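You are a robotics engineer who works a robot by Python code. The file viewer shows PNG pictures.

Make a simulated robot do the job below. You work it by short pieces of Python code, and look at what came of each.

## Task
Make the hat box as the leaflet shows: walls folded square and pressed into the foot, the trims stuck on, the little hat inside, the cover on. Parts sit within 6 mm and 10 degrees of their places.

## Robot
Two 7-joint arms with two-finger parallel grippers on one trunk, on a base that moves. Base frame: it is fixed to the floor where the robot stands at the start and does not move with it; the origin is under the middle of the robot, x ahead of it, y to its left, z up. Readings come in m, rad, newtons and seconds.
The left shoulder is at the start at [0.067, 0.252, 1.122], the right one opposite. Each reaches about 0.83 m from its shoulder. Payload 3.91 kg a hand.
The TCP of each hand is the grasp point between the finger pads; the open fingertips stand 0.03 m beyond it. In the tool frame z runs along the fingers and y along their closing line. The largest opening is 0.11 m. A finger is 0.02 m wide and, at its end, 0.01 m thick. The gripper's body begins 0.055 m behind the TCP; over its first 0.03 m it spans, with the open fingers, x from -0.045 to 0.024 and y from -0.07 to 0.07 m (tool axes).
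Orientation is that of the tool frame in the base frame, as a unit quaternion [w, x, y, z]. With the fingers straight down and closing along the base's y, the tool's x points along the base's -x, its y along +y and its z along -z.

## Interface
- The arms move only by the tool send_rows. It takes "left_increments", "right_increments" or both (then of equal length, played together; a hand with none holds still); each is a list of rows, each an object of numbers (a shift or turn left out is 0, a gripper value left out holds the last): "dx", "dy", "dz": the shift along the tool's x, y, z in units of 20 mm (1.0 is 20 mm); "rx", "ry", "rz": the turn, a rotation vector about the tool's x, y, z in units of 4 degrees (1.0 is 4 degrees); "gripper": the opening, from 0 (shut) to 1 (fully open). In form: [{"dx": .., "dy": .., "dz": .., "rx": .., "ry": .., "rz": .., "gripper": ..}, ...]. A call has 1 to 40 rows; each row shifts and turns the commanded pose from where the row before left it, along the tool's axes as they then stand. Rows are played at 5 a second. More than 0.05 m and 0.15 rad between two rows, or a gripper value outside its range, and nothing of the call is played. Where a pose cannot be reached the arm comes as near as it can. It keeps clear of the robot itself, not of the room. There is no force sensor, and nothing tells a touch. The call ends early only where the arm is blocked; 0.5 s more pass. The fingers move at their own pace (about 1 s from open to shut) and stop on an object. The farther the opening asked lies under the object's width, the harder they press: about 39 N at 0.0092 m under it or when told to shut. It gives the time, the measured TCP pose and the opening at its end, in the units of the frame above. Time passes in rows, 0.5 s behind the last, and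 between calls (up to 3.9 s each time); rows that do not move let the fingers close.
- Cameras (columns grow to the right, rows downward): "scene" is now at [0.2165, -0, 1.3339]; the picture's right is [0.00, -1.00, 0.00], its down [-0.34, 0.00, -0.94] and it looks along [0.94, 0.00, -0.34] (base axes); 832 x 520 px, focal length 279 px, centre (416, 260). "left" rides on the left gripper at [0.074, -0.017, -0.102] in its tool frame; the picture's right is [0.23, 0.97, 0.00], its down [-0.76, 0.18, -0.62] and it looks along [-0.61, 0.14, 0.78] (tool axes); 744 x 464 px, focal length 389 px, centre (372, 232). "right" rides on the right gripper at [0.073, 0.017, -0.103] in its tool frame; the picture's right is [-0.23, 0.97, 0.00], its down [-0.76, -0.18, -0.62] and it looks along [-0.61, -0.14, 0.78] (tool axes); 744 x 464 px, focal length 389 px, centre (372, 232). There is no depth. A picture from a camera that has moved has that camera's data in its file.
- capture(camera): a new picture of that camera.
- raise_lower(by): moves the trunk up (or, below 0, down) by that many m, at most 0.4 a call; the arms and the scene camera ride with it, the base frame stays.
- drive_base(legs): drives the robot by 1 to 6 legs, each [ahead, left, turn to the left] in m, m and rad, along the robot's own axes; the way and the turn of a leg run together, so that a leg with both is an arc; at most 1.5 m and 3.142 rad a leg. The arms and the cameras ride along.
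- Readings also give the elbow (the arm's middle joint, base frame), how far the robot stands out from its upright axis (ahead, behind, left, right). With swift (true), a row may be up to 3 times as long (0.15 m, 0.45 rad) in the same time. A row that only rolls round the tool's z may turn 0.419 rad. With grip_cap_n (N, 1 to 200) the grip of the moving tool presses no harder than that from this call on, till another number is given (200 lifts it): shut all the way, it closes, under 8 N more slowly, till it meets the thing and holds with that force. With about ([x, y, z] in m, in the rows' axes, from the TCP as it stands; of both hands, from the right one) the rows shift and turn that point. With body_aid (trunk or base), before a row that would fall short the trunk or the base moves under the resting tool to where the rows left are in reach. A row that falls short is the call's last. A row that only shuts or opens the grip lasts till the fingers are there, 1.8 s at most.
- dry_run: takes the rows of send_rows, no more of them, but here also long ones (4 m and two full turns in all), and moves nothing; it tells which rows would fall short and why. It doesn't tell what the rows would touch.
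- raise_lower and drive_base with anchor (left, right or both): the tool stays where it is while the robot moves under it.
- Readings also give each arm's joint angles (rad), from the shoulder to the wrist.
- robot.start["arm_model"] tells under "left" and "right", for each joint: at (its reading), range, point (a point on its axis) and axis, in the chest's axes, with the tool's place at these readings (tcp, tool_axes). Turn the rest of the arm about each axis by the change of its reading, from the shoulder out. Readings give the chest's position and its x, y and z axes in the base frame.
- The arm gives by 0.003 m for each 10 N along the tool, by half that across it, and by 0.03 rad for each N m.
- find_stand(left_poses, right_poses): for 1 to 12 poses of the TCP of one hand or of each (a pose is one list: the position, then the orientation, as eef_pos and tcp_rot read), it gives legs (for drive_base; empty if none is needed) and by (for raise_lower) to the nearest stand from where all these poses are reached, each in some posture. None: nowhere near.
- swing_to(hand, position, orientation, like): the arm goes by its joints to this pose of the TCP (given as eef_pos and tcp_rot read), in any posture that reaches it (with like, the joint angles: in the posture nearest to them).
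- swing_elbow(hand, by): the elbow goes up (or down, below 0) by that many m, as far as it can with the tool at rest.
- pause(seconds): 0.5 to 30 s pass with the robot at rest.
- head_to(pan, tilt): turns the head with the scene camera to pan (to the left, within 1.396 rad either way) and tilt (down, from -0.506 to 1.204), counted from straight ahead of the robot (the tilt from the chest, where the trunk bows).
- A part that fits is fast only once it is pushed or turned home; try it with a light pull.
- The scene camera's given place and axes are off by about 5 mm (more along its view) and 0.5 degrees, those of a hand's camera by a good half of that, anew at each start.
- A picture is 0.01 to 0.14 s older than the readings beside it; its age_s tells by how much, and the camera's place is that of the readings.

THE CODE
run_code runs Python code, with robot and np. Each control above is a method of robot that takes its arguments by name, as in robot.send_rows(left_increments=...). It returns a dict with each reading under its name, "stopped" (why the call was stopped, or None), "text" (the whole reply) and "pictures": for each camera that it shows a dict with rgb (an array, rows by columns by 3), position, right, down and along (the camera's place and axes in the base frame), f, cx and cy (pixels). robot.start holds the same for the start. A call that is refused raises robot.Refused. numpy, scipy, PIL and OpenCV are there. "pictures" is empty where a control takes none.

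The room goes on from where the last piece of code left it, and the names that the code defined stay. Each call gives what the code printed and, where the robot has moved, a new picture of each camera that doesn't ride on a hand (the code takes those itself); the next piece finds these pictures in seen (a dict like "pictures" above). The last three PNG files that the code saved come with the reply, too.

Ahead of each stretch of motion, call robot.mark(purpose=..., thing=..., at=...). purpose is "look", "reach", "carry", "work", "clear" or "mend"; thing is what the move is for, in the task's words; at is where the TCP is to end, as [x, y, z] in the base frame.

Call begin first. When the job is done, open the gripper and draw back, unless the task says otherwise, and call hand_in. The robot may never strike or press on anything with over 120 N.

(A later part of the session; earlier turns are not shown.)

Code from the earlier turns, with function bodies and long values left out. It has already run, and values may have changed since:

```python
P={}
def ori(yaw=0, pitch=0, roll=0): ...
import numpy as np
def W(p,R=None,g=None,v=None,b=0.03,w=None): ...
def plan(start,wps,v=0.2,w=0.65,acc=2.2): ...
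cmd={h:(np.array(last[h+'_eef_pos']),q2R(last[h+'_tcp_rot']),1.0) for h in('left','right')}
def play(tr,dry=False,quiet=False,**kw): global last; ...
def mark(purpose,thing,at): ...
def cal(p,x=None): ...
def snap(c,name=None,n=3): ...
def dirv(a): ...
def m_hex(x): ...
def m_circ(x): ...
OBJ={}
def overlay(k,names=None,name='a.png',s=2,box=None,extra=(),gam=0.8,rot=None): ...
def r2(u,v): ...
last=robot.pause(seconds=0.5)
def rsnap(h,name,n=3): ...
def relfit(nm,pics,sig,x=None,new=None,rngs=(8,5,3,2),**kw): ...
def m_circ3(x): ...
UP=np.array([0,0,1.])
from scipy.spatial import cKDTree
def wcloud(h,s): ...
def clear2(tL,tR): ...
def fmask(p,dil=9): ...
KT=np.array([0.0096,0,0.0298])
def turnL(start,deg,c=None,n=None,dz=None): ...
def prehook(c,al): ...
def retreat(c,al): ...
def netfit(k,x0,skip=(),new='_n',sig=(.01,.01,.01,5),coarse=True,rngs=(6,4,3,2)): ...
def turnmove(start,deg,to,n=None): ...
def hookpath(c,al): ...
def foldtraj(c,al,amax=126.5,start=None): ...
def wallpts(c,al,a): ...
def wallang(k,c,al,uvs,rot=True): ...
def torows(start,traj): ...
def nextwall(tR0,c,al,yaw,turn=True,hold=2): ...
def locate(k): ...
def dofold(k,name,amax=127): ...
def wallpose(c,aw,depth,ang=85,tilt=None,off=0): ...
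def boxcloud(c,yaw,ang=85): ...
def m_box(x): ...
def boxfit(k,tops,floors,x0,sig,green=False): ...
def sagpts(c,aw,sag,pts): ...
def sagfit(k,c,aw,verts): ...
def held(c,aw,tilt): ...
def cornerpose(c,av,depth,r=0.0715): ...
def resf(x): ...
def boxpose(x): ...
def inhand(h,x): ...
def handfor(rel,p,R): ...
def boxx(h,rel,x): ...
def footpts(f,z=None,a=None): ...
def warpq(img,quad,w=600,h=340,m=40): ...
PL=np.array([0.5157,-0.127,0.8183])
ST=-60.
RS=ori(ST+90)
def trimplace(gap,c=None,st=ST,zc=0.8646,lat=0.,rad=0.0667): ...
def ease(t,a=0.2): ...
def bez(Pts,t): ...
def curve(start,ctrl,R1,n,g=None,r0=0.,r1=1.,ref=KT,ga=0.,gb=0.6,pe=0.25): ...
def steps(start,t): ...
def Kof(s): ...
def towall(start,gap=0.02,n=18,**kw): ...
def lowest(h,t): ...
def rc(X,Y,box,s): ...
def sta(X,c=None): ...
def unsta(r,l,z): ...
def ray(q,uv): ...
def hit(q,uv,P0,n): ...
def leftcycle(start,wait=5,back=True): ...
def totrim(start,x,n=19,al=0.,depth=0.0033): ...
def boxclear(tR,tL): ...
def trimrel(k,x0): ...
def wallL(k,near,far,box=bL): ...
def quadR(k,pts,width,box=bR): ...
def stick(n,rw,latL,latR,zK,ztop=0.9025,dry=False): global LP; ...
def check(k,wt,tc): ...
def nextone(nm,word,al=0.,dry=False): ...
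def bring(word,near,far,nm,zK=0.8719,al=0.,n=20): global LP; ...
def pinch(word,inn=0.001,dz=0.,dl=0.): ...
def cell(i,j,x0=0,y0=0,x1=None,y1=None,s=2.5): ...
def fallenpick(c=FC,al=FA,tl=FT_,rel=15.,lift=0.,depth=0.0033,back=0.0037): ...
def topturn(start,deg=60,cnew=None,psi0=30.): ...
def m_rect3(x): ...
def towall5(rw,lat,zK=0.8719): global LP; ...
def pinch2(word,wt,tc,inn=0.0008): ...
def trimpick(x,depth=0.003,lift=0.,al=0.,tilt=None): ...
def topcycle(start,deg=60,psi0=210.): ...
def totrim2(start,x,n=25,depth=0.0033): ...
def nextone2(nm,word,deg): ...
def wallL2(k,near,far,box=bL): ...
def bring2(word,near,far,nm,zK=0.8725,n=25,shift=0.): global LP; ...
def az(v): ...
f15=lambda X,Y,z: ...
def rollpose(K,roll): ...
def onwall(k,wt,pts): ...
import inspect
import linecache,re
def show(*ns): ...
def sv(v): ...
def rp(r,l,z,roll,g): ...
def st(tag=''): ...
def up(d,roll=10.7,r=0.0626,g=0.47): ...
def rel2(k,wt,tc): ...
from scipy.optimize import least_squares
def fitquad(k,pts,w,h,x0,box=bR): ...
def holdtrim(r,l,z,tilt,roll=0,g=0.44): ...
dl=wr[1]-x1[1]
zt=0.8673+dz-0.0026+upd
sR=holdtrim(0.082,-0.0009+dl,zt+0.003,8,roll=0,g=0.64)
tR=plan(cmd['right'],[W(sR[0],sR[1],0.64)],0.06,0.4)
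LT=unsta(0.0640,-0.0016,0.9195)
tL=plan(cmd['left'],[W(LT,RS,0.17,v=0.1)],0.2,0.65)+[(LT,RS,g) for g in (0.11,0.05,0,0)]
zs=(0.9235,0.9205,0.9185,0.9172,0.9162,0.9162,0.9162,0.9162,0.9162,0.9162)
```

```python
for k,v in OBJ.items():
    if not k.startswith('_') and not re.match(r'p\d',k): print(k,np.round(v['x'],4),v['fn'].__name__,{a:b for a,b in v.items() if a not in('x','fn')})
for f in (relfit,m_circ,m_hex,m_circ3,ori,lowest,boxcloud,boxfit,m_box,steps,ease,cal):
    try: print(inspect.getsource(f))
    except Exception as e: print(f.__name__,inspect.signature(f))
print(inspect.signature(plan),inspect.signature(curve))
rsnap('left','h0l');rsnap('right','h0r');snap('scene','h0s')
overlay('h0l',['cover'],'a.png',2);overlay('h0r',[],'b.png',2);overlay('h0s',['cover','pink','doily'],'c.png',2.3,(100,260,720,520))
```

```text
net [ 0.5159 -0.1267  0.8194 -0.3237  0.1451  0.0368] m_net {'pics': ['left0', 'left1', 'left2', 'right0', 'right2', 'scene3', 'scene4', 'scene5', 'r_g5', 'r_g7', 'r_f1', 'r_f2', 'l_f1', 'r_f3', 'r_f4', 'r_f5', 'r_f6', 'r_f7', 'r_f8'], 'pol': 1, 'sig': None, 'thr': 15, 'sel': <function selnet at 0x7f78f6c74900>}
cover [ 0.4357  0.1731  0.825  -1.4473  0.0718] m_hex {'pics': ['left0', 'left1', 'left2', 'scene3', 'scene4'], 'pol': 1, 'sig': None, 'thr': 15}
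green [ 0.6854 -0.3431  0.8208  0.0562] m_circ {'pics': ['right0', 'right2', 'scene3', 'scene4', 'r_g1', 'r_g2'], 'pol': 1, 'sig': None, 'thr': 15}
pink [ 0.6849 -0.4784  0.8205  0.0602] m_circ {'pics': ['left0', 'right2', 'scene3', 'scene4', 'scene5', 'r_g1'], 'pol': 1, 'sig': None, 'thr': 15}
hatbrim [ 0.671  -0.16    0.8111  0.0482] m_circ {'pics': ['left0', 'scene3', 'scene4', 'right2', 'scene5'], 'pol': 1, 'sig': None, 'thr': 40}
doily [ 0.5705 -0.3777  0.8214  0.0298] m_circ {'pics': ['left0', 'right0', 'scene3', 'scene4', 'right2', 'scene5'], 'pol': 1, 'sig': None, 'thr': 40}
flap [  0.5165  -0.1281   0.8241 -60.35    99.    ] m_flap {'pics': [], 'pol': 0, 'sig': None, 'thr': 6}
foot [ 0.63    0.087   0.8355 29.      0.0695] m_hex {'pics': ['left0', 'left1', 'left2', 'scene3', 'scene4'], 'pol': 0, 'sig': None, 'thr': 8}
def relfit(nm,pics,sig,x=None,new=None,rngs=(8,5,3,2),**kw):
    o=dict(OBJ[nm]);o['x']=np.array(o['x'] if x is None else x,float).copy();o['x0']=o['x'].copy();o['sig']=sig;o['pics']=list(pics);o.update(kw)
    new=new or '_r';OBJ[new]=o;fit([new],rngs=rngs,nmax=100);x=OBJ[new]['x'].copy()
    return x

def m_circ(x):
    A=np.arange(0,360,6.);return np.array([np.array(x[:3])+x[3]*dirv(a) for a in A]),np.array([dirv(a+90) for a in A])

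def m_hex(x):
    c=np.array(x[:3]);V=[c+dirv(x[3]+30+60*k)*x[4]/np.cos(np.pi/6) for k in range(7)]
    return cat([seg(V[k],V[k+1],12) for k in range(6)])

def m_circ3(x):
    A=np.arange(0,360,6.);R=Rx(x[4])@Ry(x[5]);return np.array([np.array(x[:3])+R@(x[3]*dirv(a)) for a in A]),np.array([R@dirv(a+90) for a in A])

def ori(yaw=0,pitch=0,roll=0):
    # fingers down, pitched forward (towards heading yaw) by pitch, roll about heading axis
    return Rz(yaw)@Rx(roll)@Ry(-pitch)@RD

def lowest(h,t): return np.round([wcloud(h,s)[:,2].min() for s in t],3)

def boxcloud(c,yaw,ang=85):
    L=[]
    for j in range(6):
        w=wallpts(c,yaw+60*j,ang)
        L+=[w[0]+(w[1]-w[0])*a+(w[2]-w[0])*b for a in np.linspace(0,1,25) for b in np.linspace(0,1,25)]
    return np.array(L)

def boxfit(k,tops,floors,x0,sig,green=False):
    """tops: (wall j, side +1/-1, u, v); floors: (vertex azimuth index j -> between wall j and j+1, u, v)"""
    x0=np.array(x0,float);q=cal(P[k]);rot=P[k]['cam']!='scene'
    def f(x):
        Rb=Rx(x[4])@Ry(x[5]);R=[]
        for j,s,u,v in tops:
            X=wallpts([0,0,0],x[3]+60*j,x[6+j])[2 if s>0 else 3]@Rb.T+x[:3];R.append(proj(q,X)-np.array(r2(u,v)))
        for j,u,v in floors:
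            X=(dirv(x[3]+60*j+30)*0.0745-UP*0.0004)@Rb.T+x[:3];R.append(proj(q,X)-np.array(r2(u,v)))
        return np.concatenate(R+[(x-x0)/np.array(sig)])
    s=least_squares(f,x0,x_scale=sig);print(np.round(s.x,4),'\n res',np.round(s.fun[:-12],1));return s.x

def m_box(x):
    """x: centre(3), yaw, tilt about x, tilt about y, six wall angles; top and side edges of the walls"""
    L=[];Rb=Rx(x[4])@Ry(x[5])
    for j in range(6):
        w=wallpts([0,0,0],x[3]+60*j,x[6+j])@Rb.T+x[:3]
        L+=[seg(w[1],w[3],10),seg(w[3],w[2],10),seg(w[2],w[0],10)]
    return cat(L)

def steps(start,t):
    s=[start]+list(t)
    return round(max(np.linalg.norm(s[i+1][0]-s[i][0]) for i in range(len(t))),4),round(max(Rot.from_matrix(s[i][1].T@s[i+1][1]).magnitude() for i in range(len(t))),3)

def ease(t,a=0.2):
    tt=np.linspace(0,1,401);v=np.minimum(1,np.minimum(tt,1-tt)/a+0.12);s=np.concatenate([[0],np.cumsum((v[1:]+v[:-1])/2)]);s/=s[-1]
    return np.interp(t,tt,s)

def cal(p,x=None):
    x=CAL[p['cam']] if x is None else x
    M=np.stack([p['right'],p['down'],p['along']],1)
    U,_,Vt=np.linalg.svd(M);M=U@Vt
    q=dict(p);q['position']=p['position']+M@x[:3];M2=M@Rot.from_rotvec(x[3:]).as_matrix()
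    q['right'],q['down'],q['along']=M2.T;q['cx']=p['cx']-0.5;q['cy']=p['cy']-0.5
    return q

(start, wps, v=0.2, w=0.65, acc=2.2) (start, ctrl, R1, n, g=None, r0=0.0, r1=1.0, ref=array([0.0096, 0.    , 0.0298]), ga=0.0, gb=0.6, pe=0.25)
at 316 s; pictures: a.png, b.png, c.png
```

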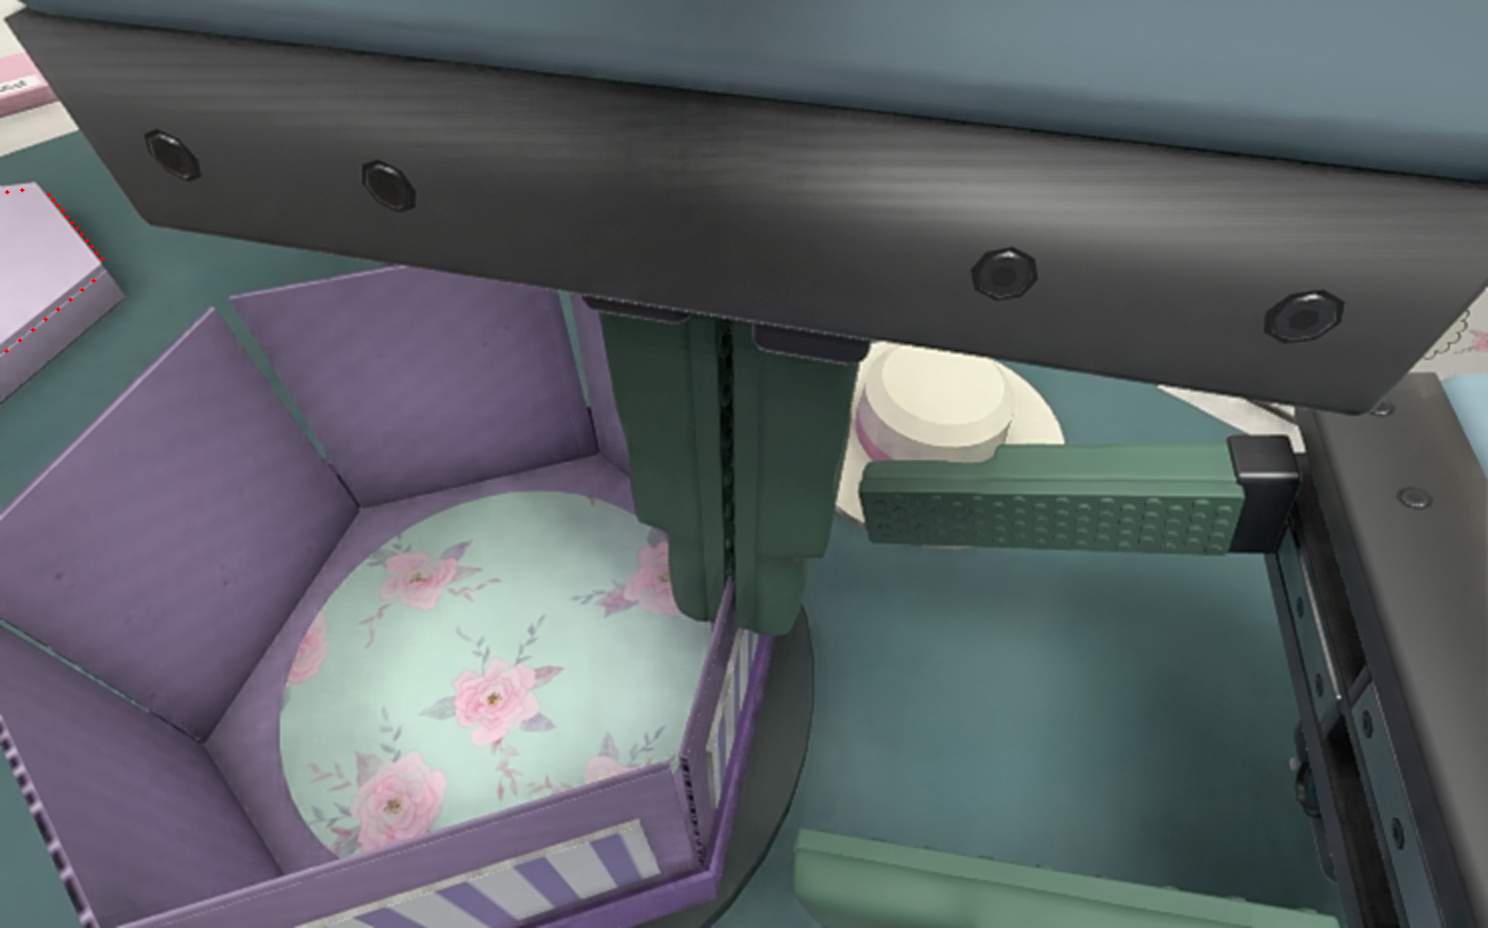

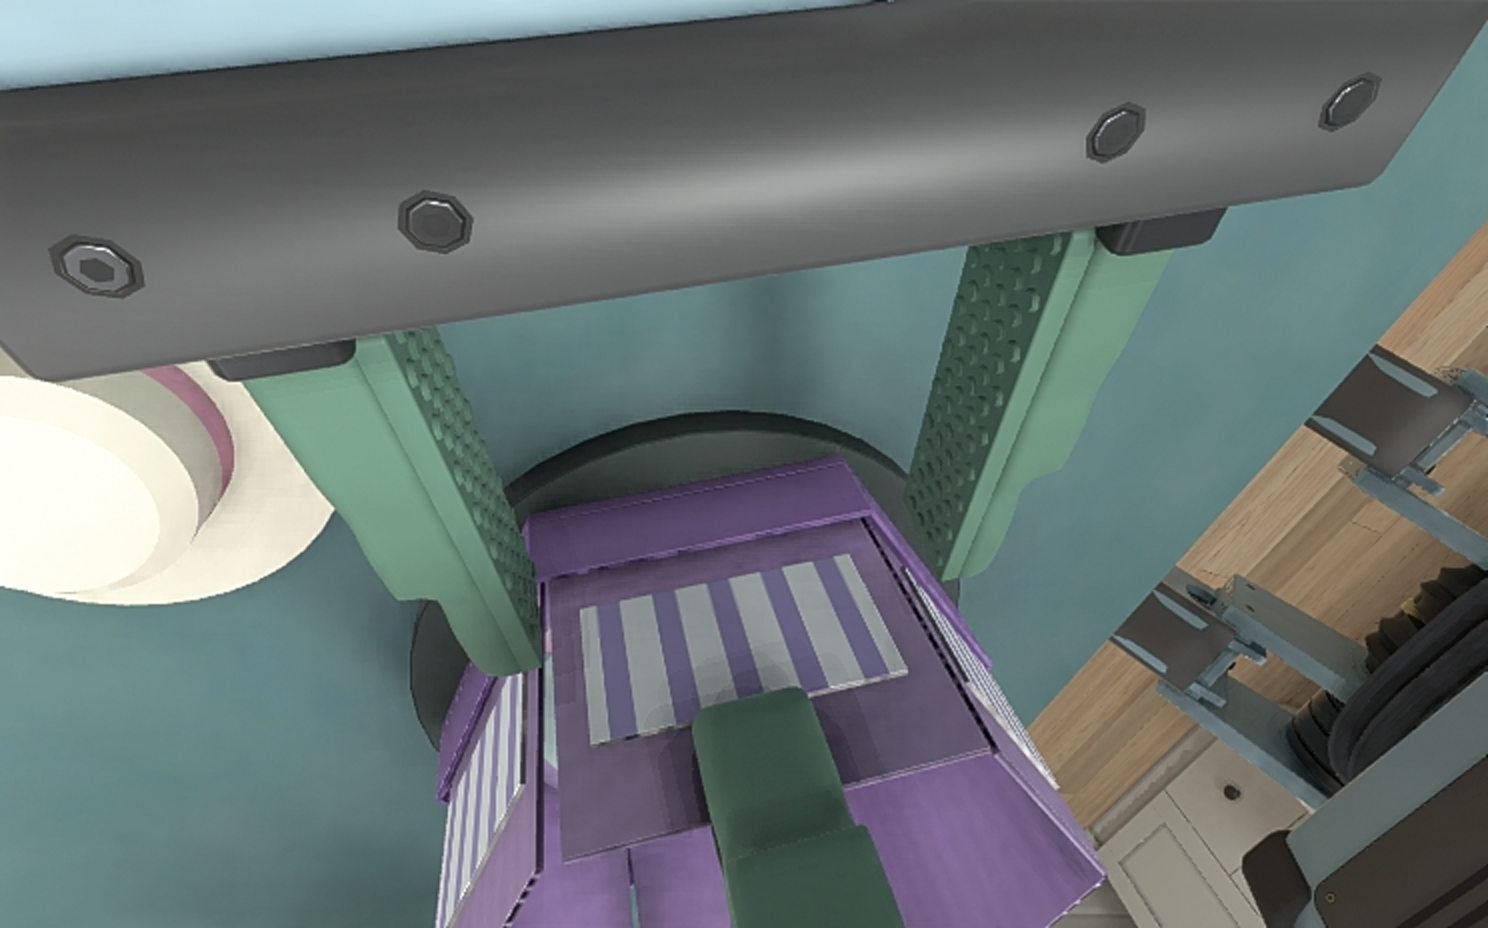

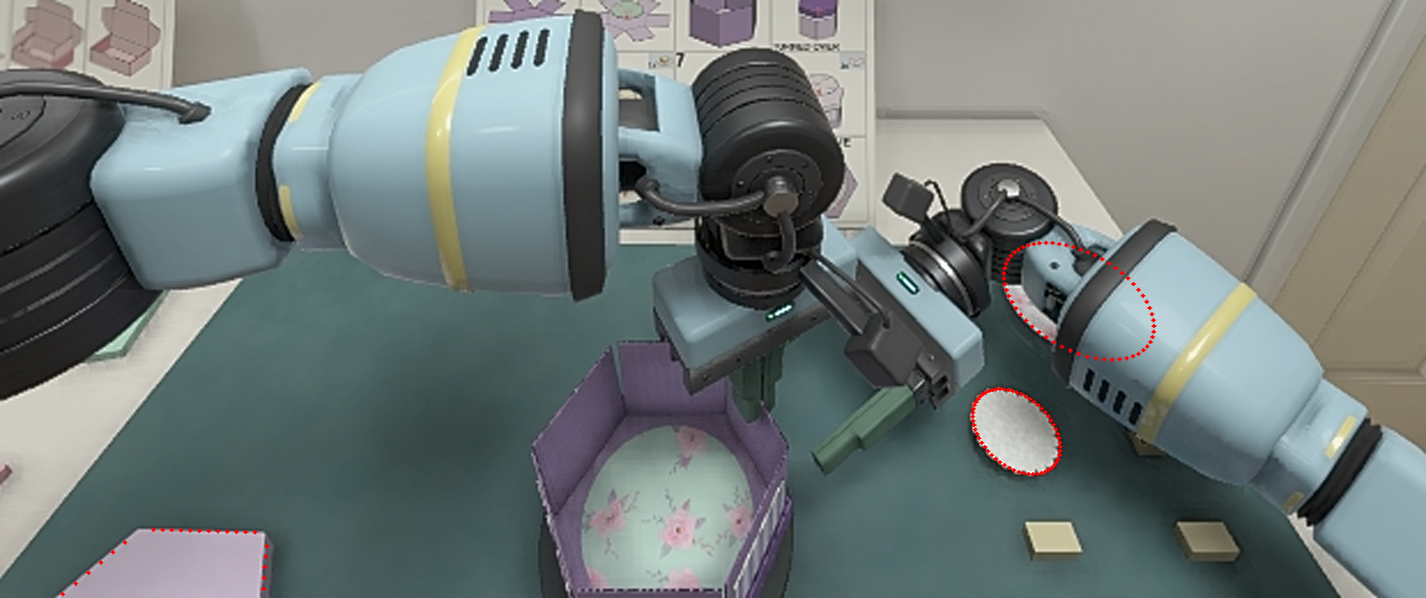

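```python
def circres(k,pts,c,r):
    q=cal(P[k]);return [np.linalg.norm(hit(q,r2(*X),[0,0,c[2]],UP)[:2]-c[:2])-r for X in pts]
def f(x):
    c=lambda z:np.array([x[0],x[1],z])
    return np.array(circres('h0l',[(1064,440),(1040,385),(840,512)],c(0.8125),0.0482)+circres('h0r',[(150,604),(250,588),(320,530),(60,595)],c(0.8135),0.0482)
      +circres('h0l',[(879,380),(1005,385),(940,420)],c(x[2]),x[3])+circres('h0r',[(160,520),(100,462),(0,440),(120,580)],c(x[2]+0.001),x[3])
      +circres('h0l',[(940,437),(866,390),(1012,400)],c(x[4]),x[5])+circres('h0r',[(199,520),(150,432),(60,383)],c(x[4]+0.001),x[5]))*1000
r=least_squares(f,[0.671,-0.16,0.84,0.02,0.833,0.024],x_scale=0.001);print(np.round(r.x,4),np.round(r.fun,1));xh=r.x
overlay('h0r',[],'b.png',2,extra=[m_circ([xh[0],xh[1],0.8135,0.0482])[0],m_circ([xh[0],xh[1],xh[2]+0.001,xh[3]])[0],m_circ([xh[0],xh[1],xh[4]+0.001,xh[5]])[0],m_circ([xh[0],xh[1],0.8135,xh[5]+0.0005])[0]])
```

```text
[ 0.6724 -0.1576  0.8407  0.0197  0.8347  0.0247] [ 0.4  3.5  1.7 -0.6  0.6 -1.1 -1.3  2.2  0.5  1.4  0.8 -1.  -3.  -1.  -1.9  0.4 -0.7  0.2  0.5  1.5]
at 316 s; pictures: b.png
```

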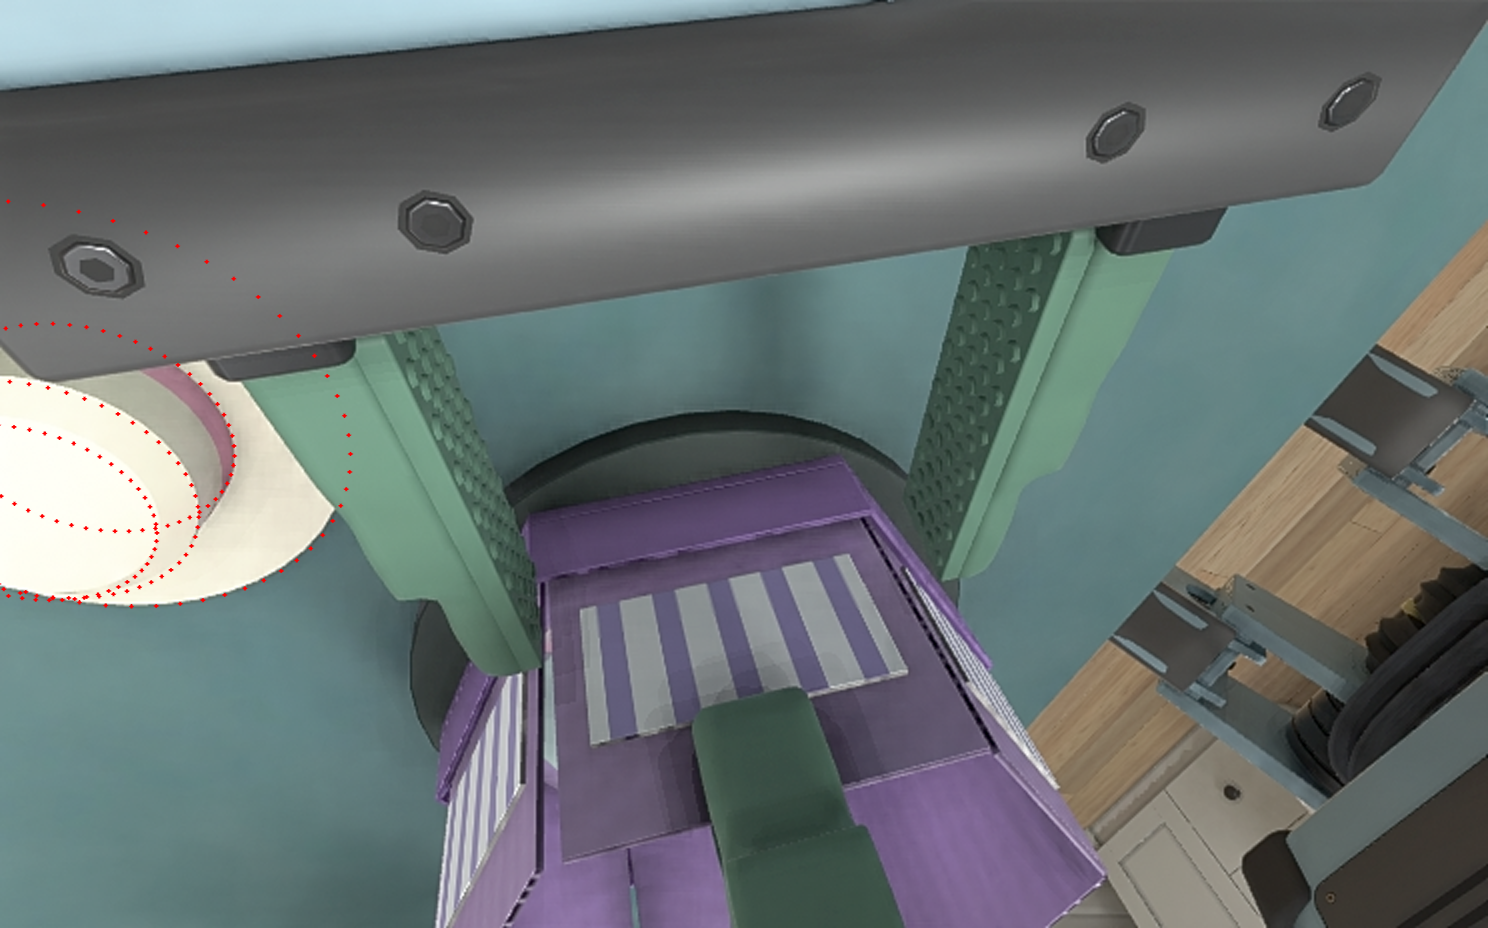

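```python
cov=OBJ['cover']['x'].copy()
def covergrasp(x,az,ztip=0.0025,back=0.0657):
    """az: heading of the hand; x: centre, top z, yaw"""
    return np.array([x[0],x[1],x[2]-0.0162+ztip+0.0303])-dirv(az)*back,ori(az)
Lz=lambda z:unsta(0.064,-0.0016,z)
tL0=[(Lz(z),RS,0) for z in (0.9205,0.918,0.916,0.9145,0.9145,0.9145,0.917,0.9185)]+[(Lz(0.9190),RS,0.15),(Lz(0.9195),RS,0.25)]
pc,Rc=covergrasp(cov+[0,0,0.002,0,0],cov[3])
s=tL0[-1]
tL1=curve(s,[s[0]+UP*0.06,s[0]+UP*0.07+np.array([-0.03,0.05,0]),pc+np.array([0.03,-0.12,0.13]),pc+UP*0.10,pc+UP*0.03],Rc,17,g=1.0,ref=np.zeros(3),r0=0.2,r1=0.85,ga=0.25,gb=0.8)
HAT=np.array([xh[0],xh[1],0.8088]);RH=ori(-35);ph=HAT+UP*(0.0022+0.007+0.0303+0.0025)
s=cmd['right'];K0=Kof(s)
tR1=curve(s,[K0+dirv(ST)*0.03+UP*0.01,K0+dirv(-20)*0.08+UP*0.02,ph+UP*0.04+dirv(-80)*0.02,ph+UP*0.025,ph+RH@KT+UP*0.03],RH,17,g=0.66,r0=0.05,r1=0.9)
tR=[s]*(len(tL0)+2)+tR1;tL=tL0+tL1
bc=cKDTree(boxcloud([PL[0],PL[1],0.8238],ST,88))
hatc=np.concatenate([m_circ([HAT[0],HAT[1],z,r])[0] for z,r in((0.8135,0.048),(0.835,0.025),(0.842,0.02),(0.842,0.01))])
print(steps(cmd['left'],tL),steps(cmd['right'],tR));print(clear2(tL,tR))
print('box-L',np.round([bc.query(wcloud('left',a))[0].min()*1000 for a in tL1]));print('box-R',np.round([bc.query(wcloud('right',a))[0].min()*1000 for a in tR1]))
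print('hat-R',np.round([cKDTree(hatc).query(wcloud('right',a))[0].min()*1000 for a in tR1]),lowest('right',tR1))
r=play({'left':tL+[(pc,Rc,1.0)],'right':tR+[(ph,RH,0.66)]},dry=True)
```

```text
(np.float64(0.0472), 0.056) (np.float64(0.0155), 0.106)
[ 28  27  27  27  27  27  27  27  26  26  27  31  40  54  74 104 139 174 211 245 275 299 313 316 307 294 286 283 282]
box-L [ 10.   8.  14.  25.  40.  46.  41.  40.  44.  74. 111. 144. 170. 188. 198. 201. 201.]
box-R [18. 23. 29. 38. 48. 57. 62. 64. 65. 66. 67. 67. 67. 66. 60. 56. 54.]
hat-R [60. 60. 59. 54. 49. 45. 43. 42. 40. 38. 36. 33. 30. 25. 22. 20. 19.] [0.852 0.858 0.869 0.873 0.875 0.877 0.878 0.877 0.877 0.875 0.872 0.869 0.865 0.861 0.857 0.853 0.851]
30 rows; dry: left hand would fall short: row 23, 24 (row 23: joint 4 at its end (1 is at the shoulder); short by 0.024 m and 0.035 rad; another posture of the arm reaches the last pose; with body_aid the robot looks for a place from which the rows are in reach)
at 316 s; pictures: scene
```

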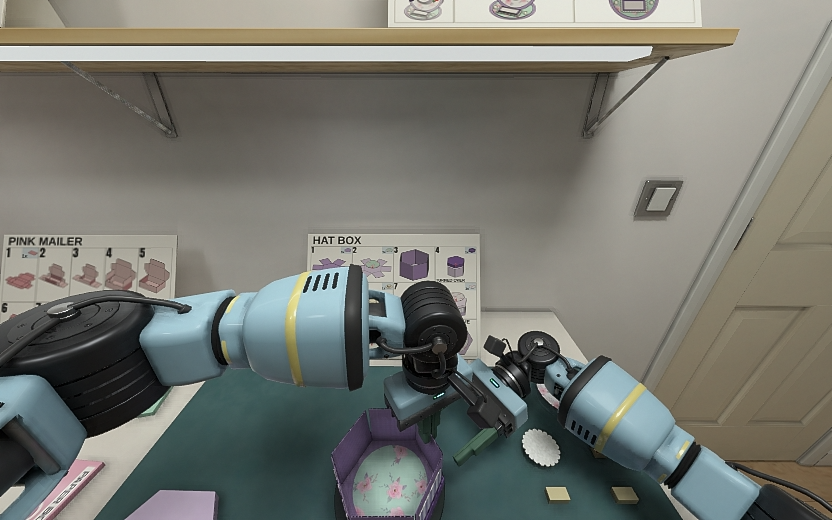

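```python
def lpath(az,n=17):
    pc,Rc=covergrasp(cov+[0,0,0.002,0,0],az);s=tL0[-1]
    return curve(s,[s[0]+UP*0.06,s[0]+UP*0.07+np.array([-0.02,0.05,0]),pc+np.array([0.03,-0.12,0.11]),pc+UP*0.085,pc+UP*0.03],Rc,n,g=1.0,ref=np.zeros(3),r0=0.2,r1=0.88,ga=0.25,gb=0.8),pc,Rc
for az,az2 in((-61.45,-60),(58.55,60),(118.55,120)):
    t,pc,Rc=lpath(az,20);pb,Rb=covergrasp([PL[0],PL[1],0.9038],az2);s=(pc,Rc,0.9)
    t2=curve(s,[pc+UP*0.10,pc+UP*0.12+np.array([0.04,-0.03,0]),pb+UP*0.05+np.array([0,0.1,0]),pb+UP*0.04,pb+UP*0.022],Rb,15,ref=np.zeros(3))
    print(az,steps(tL0[-1],t),np.round(pc,3),np.round(pb,3))
    r=play({'left':[tL0[-1]]+t+[(pc,Rc,1.0)]+t2+[(pb,Rb,0.9)]},dry=True)
```

```text
-61.45 (np.float64(0.0448), 0.133) [0.404 0.231 0.844] [ 0.483 -0.07   0.92 ]
38 rows; dry: left hand would fall short: row 16, 17, 18, 19 (row 16: joint 7 at its end (1 is at the shoulder); short by 0.007 m and 0.035 rad; another posture of the arm reaches the last pose; with body_aid the robot looks for a place from which the rows are in reach)
58.55 (np.float64(0.0334), 0.041) [0.401 0.117 0.844] [ 0.483 -0.184  0.92 ]
38 rows; dry: every row is in reach
118.55 (np.float64(0.0309), 0.129) [0.467 0.115 0.844] [ 0.549 -0.184  0.92 ]
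38 rows; dry: every row is in reach
at 316 s; pictures: scene
```

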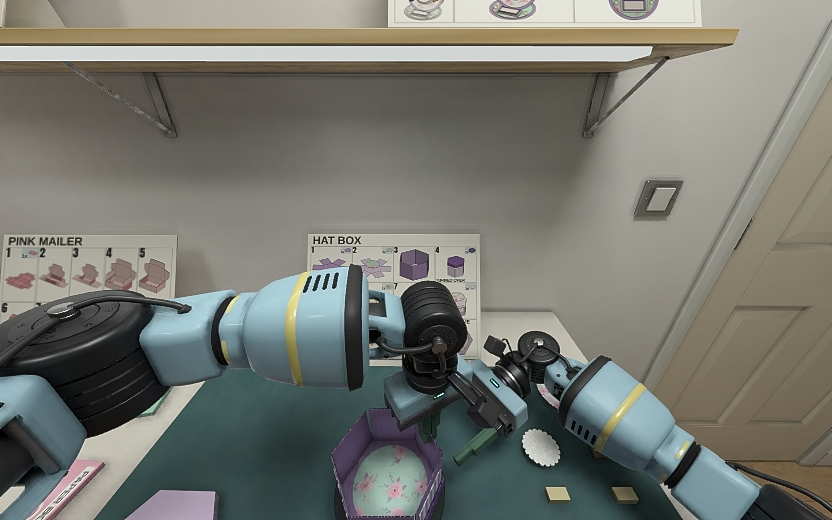

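```python
tL1,pc,Rc=lpath(58.55,17)
print(steps(tL0[-1],tL1),np.round([bc.query(wcloud('left',a))[0].min()*1000 for a in tL1]))
tRb=[cmd['right']]*3+tR1;tLb=tL0[-2:]+tL1
print(clear2(tLb,tRb))
mark('work','press the walls home into the foot',Lz(0.9145))
play({'left':tL0[:-2]},quiet=True)
r=play({'left':tLb,'right':tRb},dry=True)
if 'every row is in reach' in r['text']:
    mark('reach','the little hat (left hand goes to the cover)',ph)
    play({'left':tLb,'right':tRb},grip_cap_n=200)
    rsnap('left','c1l');rsnap('right','h1r');snap('scene','h1s')
    xc=relfit('cover',['c1l'],[0.004,0.004,0.002,2,0.0003],x=cov+[0,0,0.002,0,0],new='_c');print(np.round(xc,4))
    xb=relfit('hatbrim',['h1r'],[0.004,0.004,0.002,0.0003],x=[xh[0],xh[1],0.8135,0.0482],new='_h');print(np.round(xb,4))
    overlay('c1l',['_c'],'a.png',2);overlay('h1r',['_h'],'b.png',2);overlay('h1s',[],'c.png',5,(280,340,560,520))
```

```text
(np.float64(0.0393), 0.049) [ 10.   9.  14.  25.  35.  49.  36.  40.  26.  28.  55.  83. 104. 122. 126. 124. 122.]
[ 26  26  27  31  40  53  71  91 115 140 166 190 209 220 225 221 213 207 205 204]
NOTE ["left joints allow a turn about the tool's z of: [1.745, -4.189]"]
20 rows; dry: every row is in reach
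NOTE ["left joints allow a turn about the tool's z of: [2.094, -3.84]", "right joints allow a turn about the tool's z of: [4.712, -1.396]"]
left p [0.4025 0.1159 0.8712] err mm [ 1.  -1.2 -2.4] rot err deg [-0.11 -0.04 -0.09] grip 0.1097 
   q [1.977, 1.244, -1.735, 2.454, -1.773, 1.436, -0.897] elbow [0.1445, 0.4542, 1.106]
right p [ 0.6711 -0.1577  0.8786] err mm [-1.3 -0.1 -2.2] rot err deg [0.1  0.21 0.28] grip 0.0726 
   q [1.92, 0.012, -1.492, 0.963, -1.726, 1.553, -1.588] elbow [0.5579, -0.236, 1.0818]
t 322.6 stopped None chest [0.162, -0.1214, 1.1321] [0.8448, 0.2576, -0.469]
_c [ 0.4338  0.1736  0.8273 -1.5265  0.0719] c1l:37/0.04
[ 0.4338  0.1736  0.8273 -1.5265  0.0719]
_h [ 0.6735 -0.1579  0.812   0.0481] h1r:56/0.09
[ 0.6735 -0.1579  0.812   0.0481]
at 323 s; pictures: scene, a.png, b.png, c.png
```

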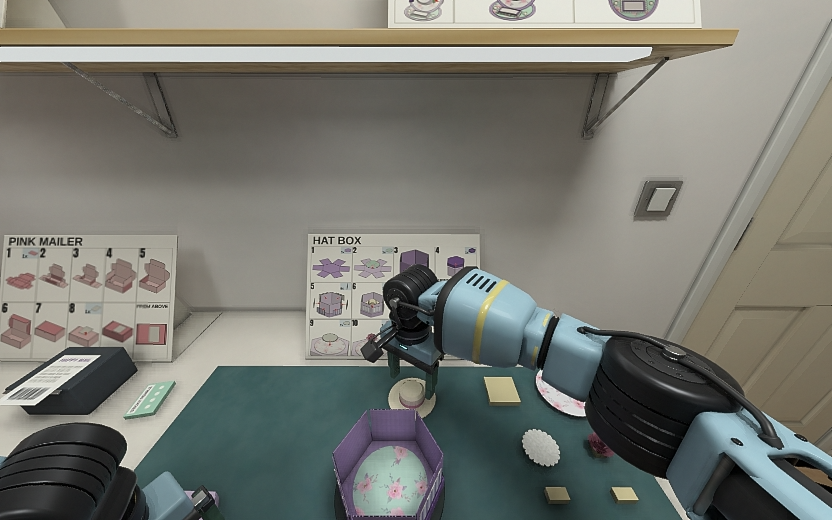

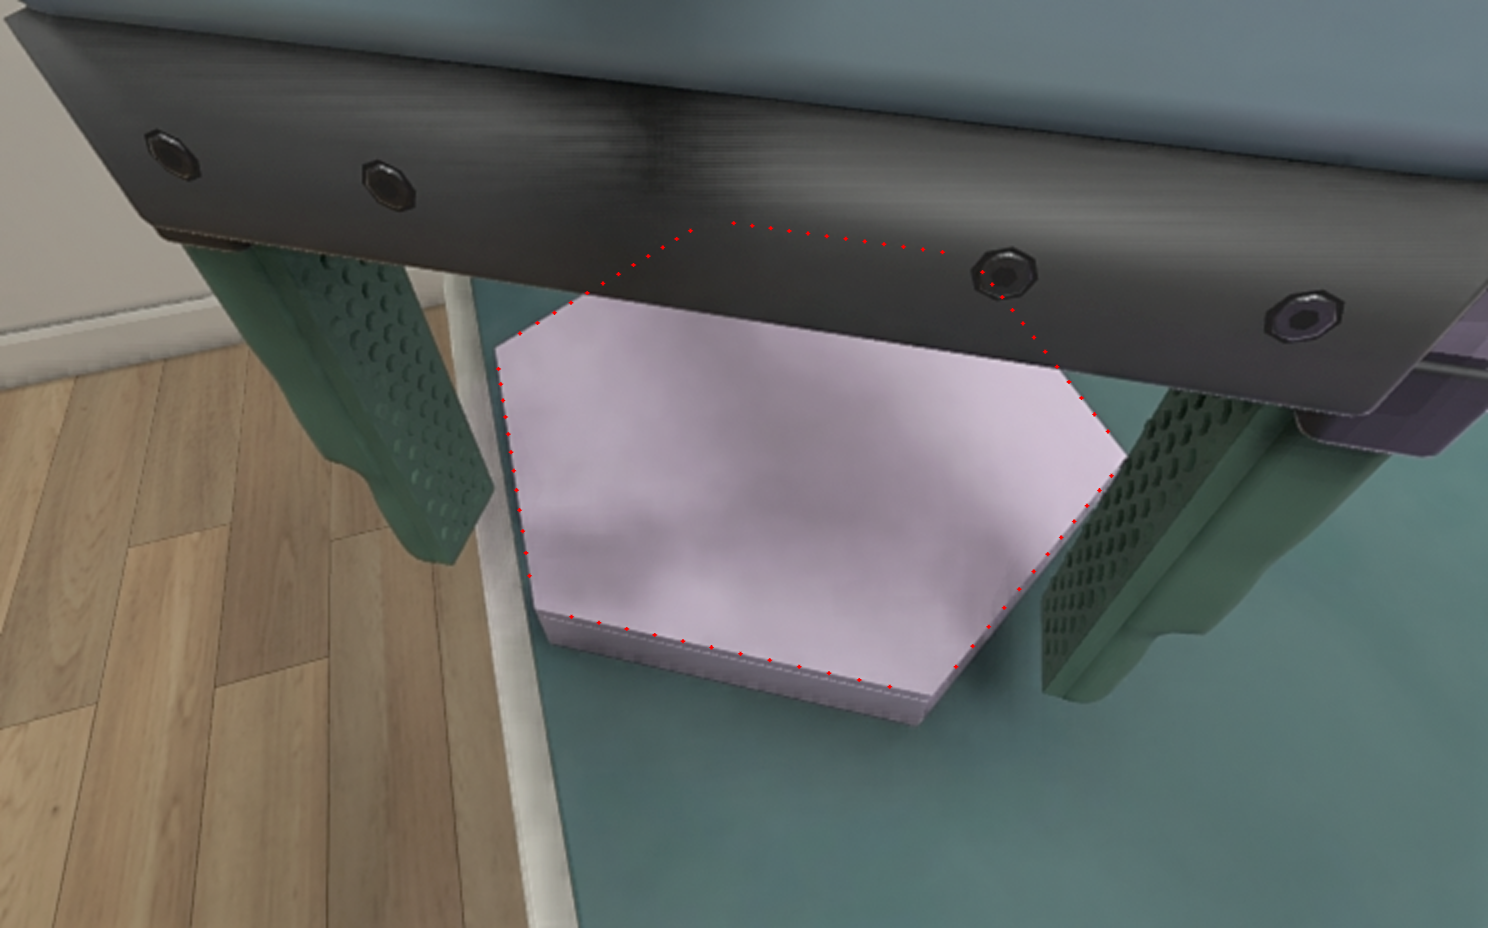

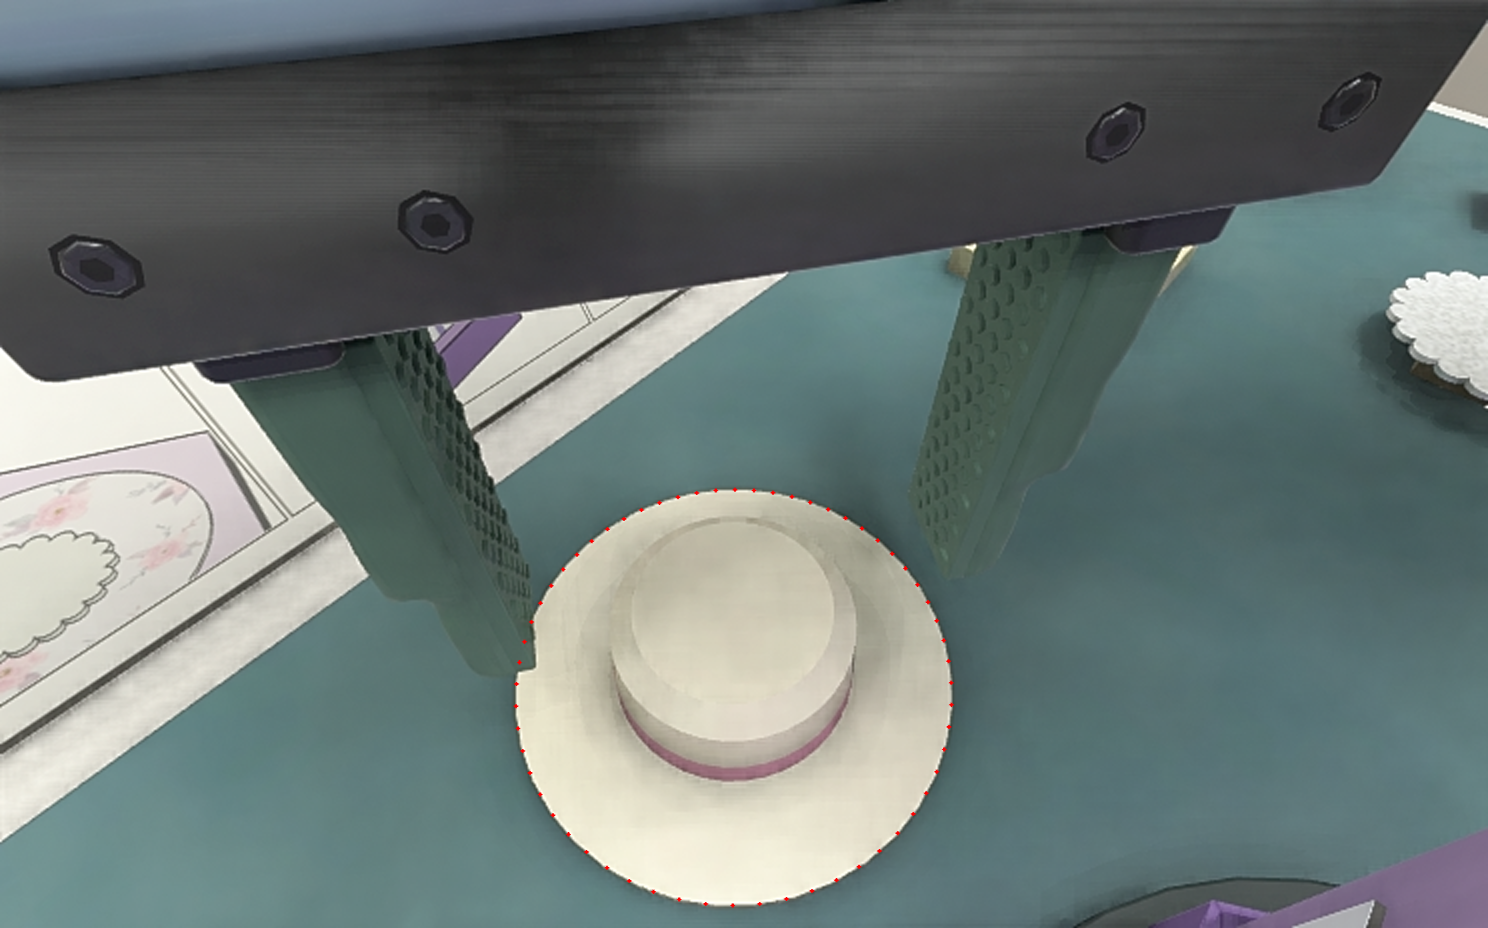

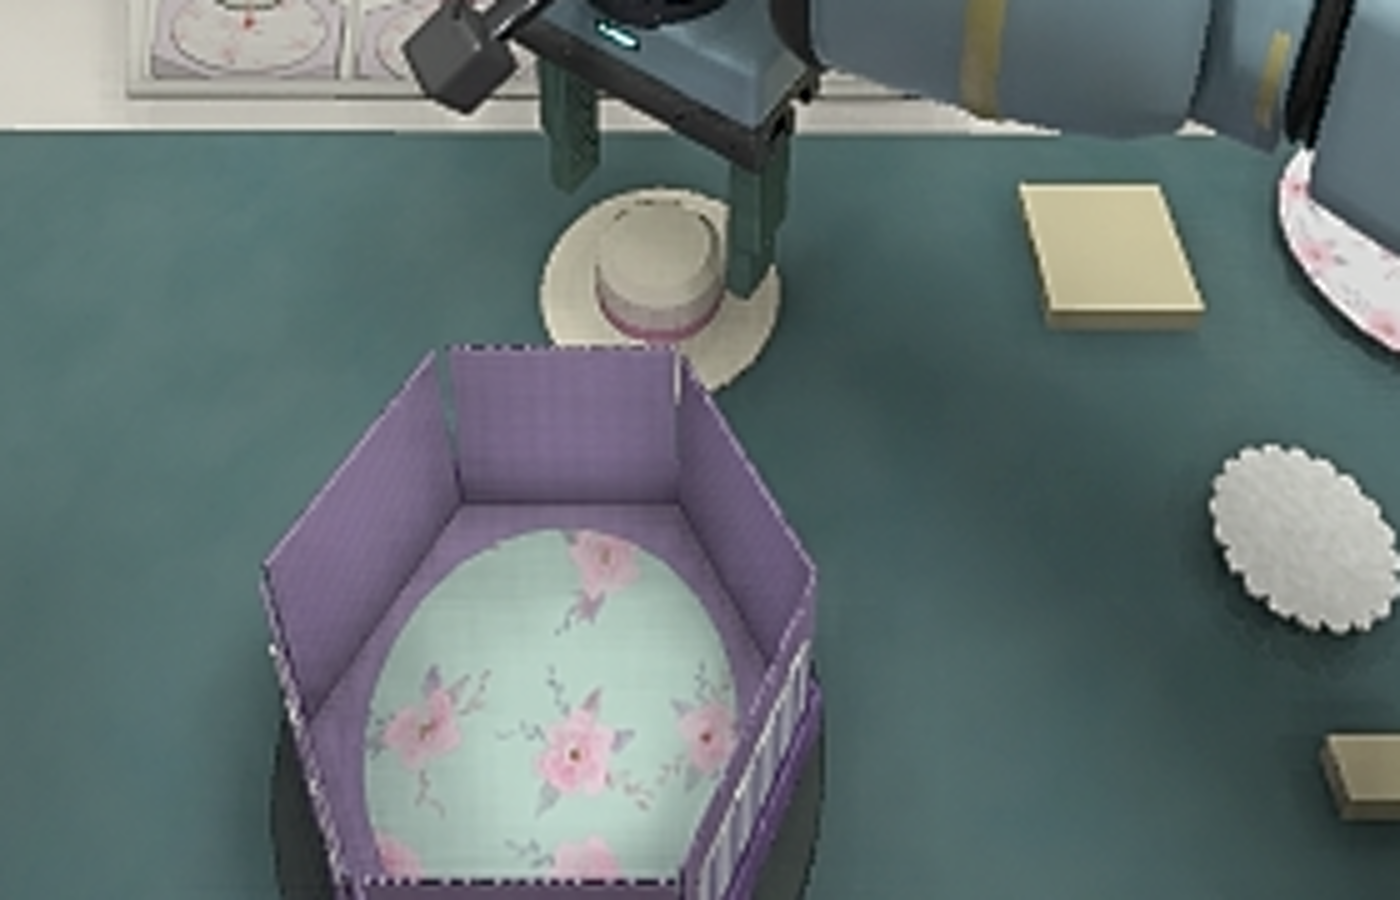

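```python
ph=np.array([xb[0],xb[1],xb[2]+0.007+0.0303]);pc,Rc=covergrasp(xc,xc[3]+60)
tR=plan(cmd['right'],[W(ph,RH,0.6,v=0.08)],0.12,0.5);tL=plan(cmd['left'],[W(pc,Rc,1.0,v=0.06)],0.1,0.5)
mark('reach','the little hat',ph)
play({'left':tL,'right':tR},quiet=True)
play({'right':[(ph,RH,0.36)]*4},grip_cap_n=8,quiet=True);print(last['right_grip_width'])
rsnap('left','c2l');rsnap('right','h2r')
xb2=relfit('hatbrim',['h2r'],[0.004,0.004,0.002,0.0003],x=xb,new='_h');print('hat rel',np.round((xb2[:3]-ph)*1000,1))
xc2=relfit('cover',['c2l'],[0.004,0.004,0.002,2,0.0003],x=xc,new='_c');print('cover rel',np.round(Rc.T@(xc2[:3]-pc)*1000,1))
pb=np.array([PL[0],PL[1],0])+(ph-xb2[:3])+UP*(0.8228+0.0022+0.0015)
tR=curve(cmd['right'],[ph+UP*0.09,ph+UP*0.16,(ph+pb)/2+UP*0.14,pb+UP*0.16,pb+UP*0.12,pb+UP*0.03],RH,18,ref=np.zeros(3))
brim=m_circ([*(xb2[:3]-ph-UP*0.002),0.048])[0]
print(steps(cmd['right'],tR),np.round([bc.query(a[0]+brim)[0].min()*1000 for a in tR]),np.round([bc.query(wcloud('right',a))[0].min()*1000 for a in tR]),clear2([cmd['left']],tR).min())
r=play({'right':tR+[(pb,RH,0.36)]},dry=True)
overlay('c2l',['_c'],'a.png',2);overlay('h2r',['_h'],'b.png',2)
```

```text
NOTE ["left joints allow a turn about the tool's z of: [2.094, -3.84]", "right joints allow a turn about the tool's z of: [4.712, -1.396]"]
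NOTE ["right joints allow a turn about the tool's z of: [4.712, -1.396]"]
0.0504
_h [ 0.6731 -0.158   0.8123  0.0481] h2r:46/0.12
hat rel [ -0.4  -0.1 -37. ]
_c [ 0.4335  0.1741  0.8264 -1.6082  0.0718] c2l:27/0.04
cover rel [-66.    0.5  17.5]
(np.float64(0.0265), 0.0) [45. 44. 42. 38. 30. 30. 39. 49. 54. 56. 54. 47. 36. 23. 19. 19. 18. 18.] [35. 51. 63. 62. 56. 54. 54. 58. 63. 65. 63. 59. 54. 44. 37. 34. 31. 31.] 79
19 rows; dry: every row is in reach
at 326 s; pictures: scene, a.png, b.png
```

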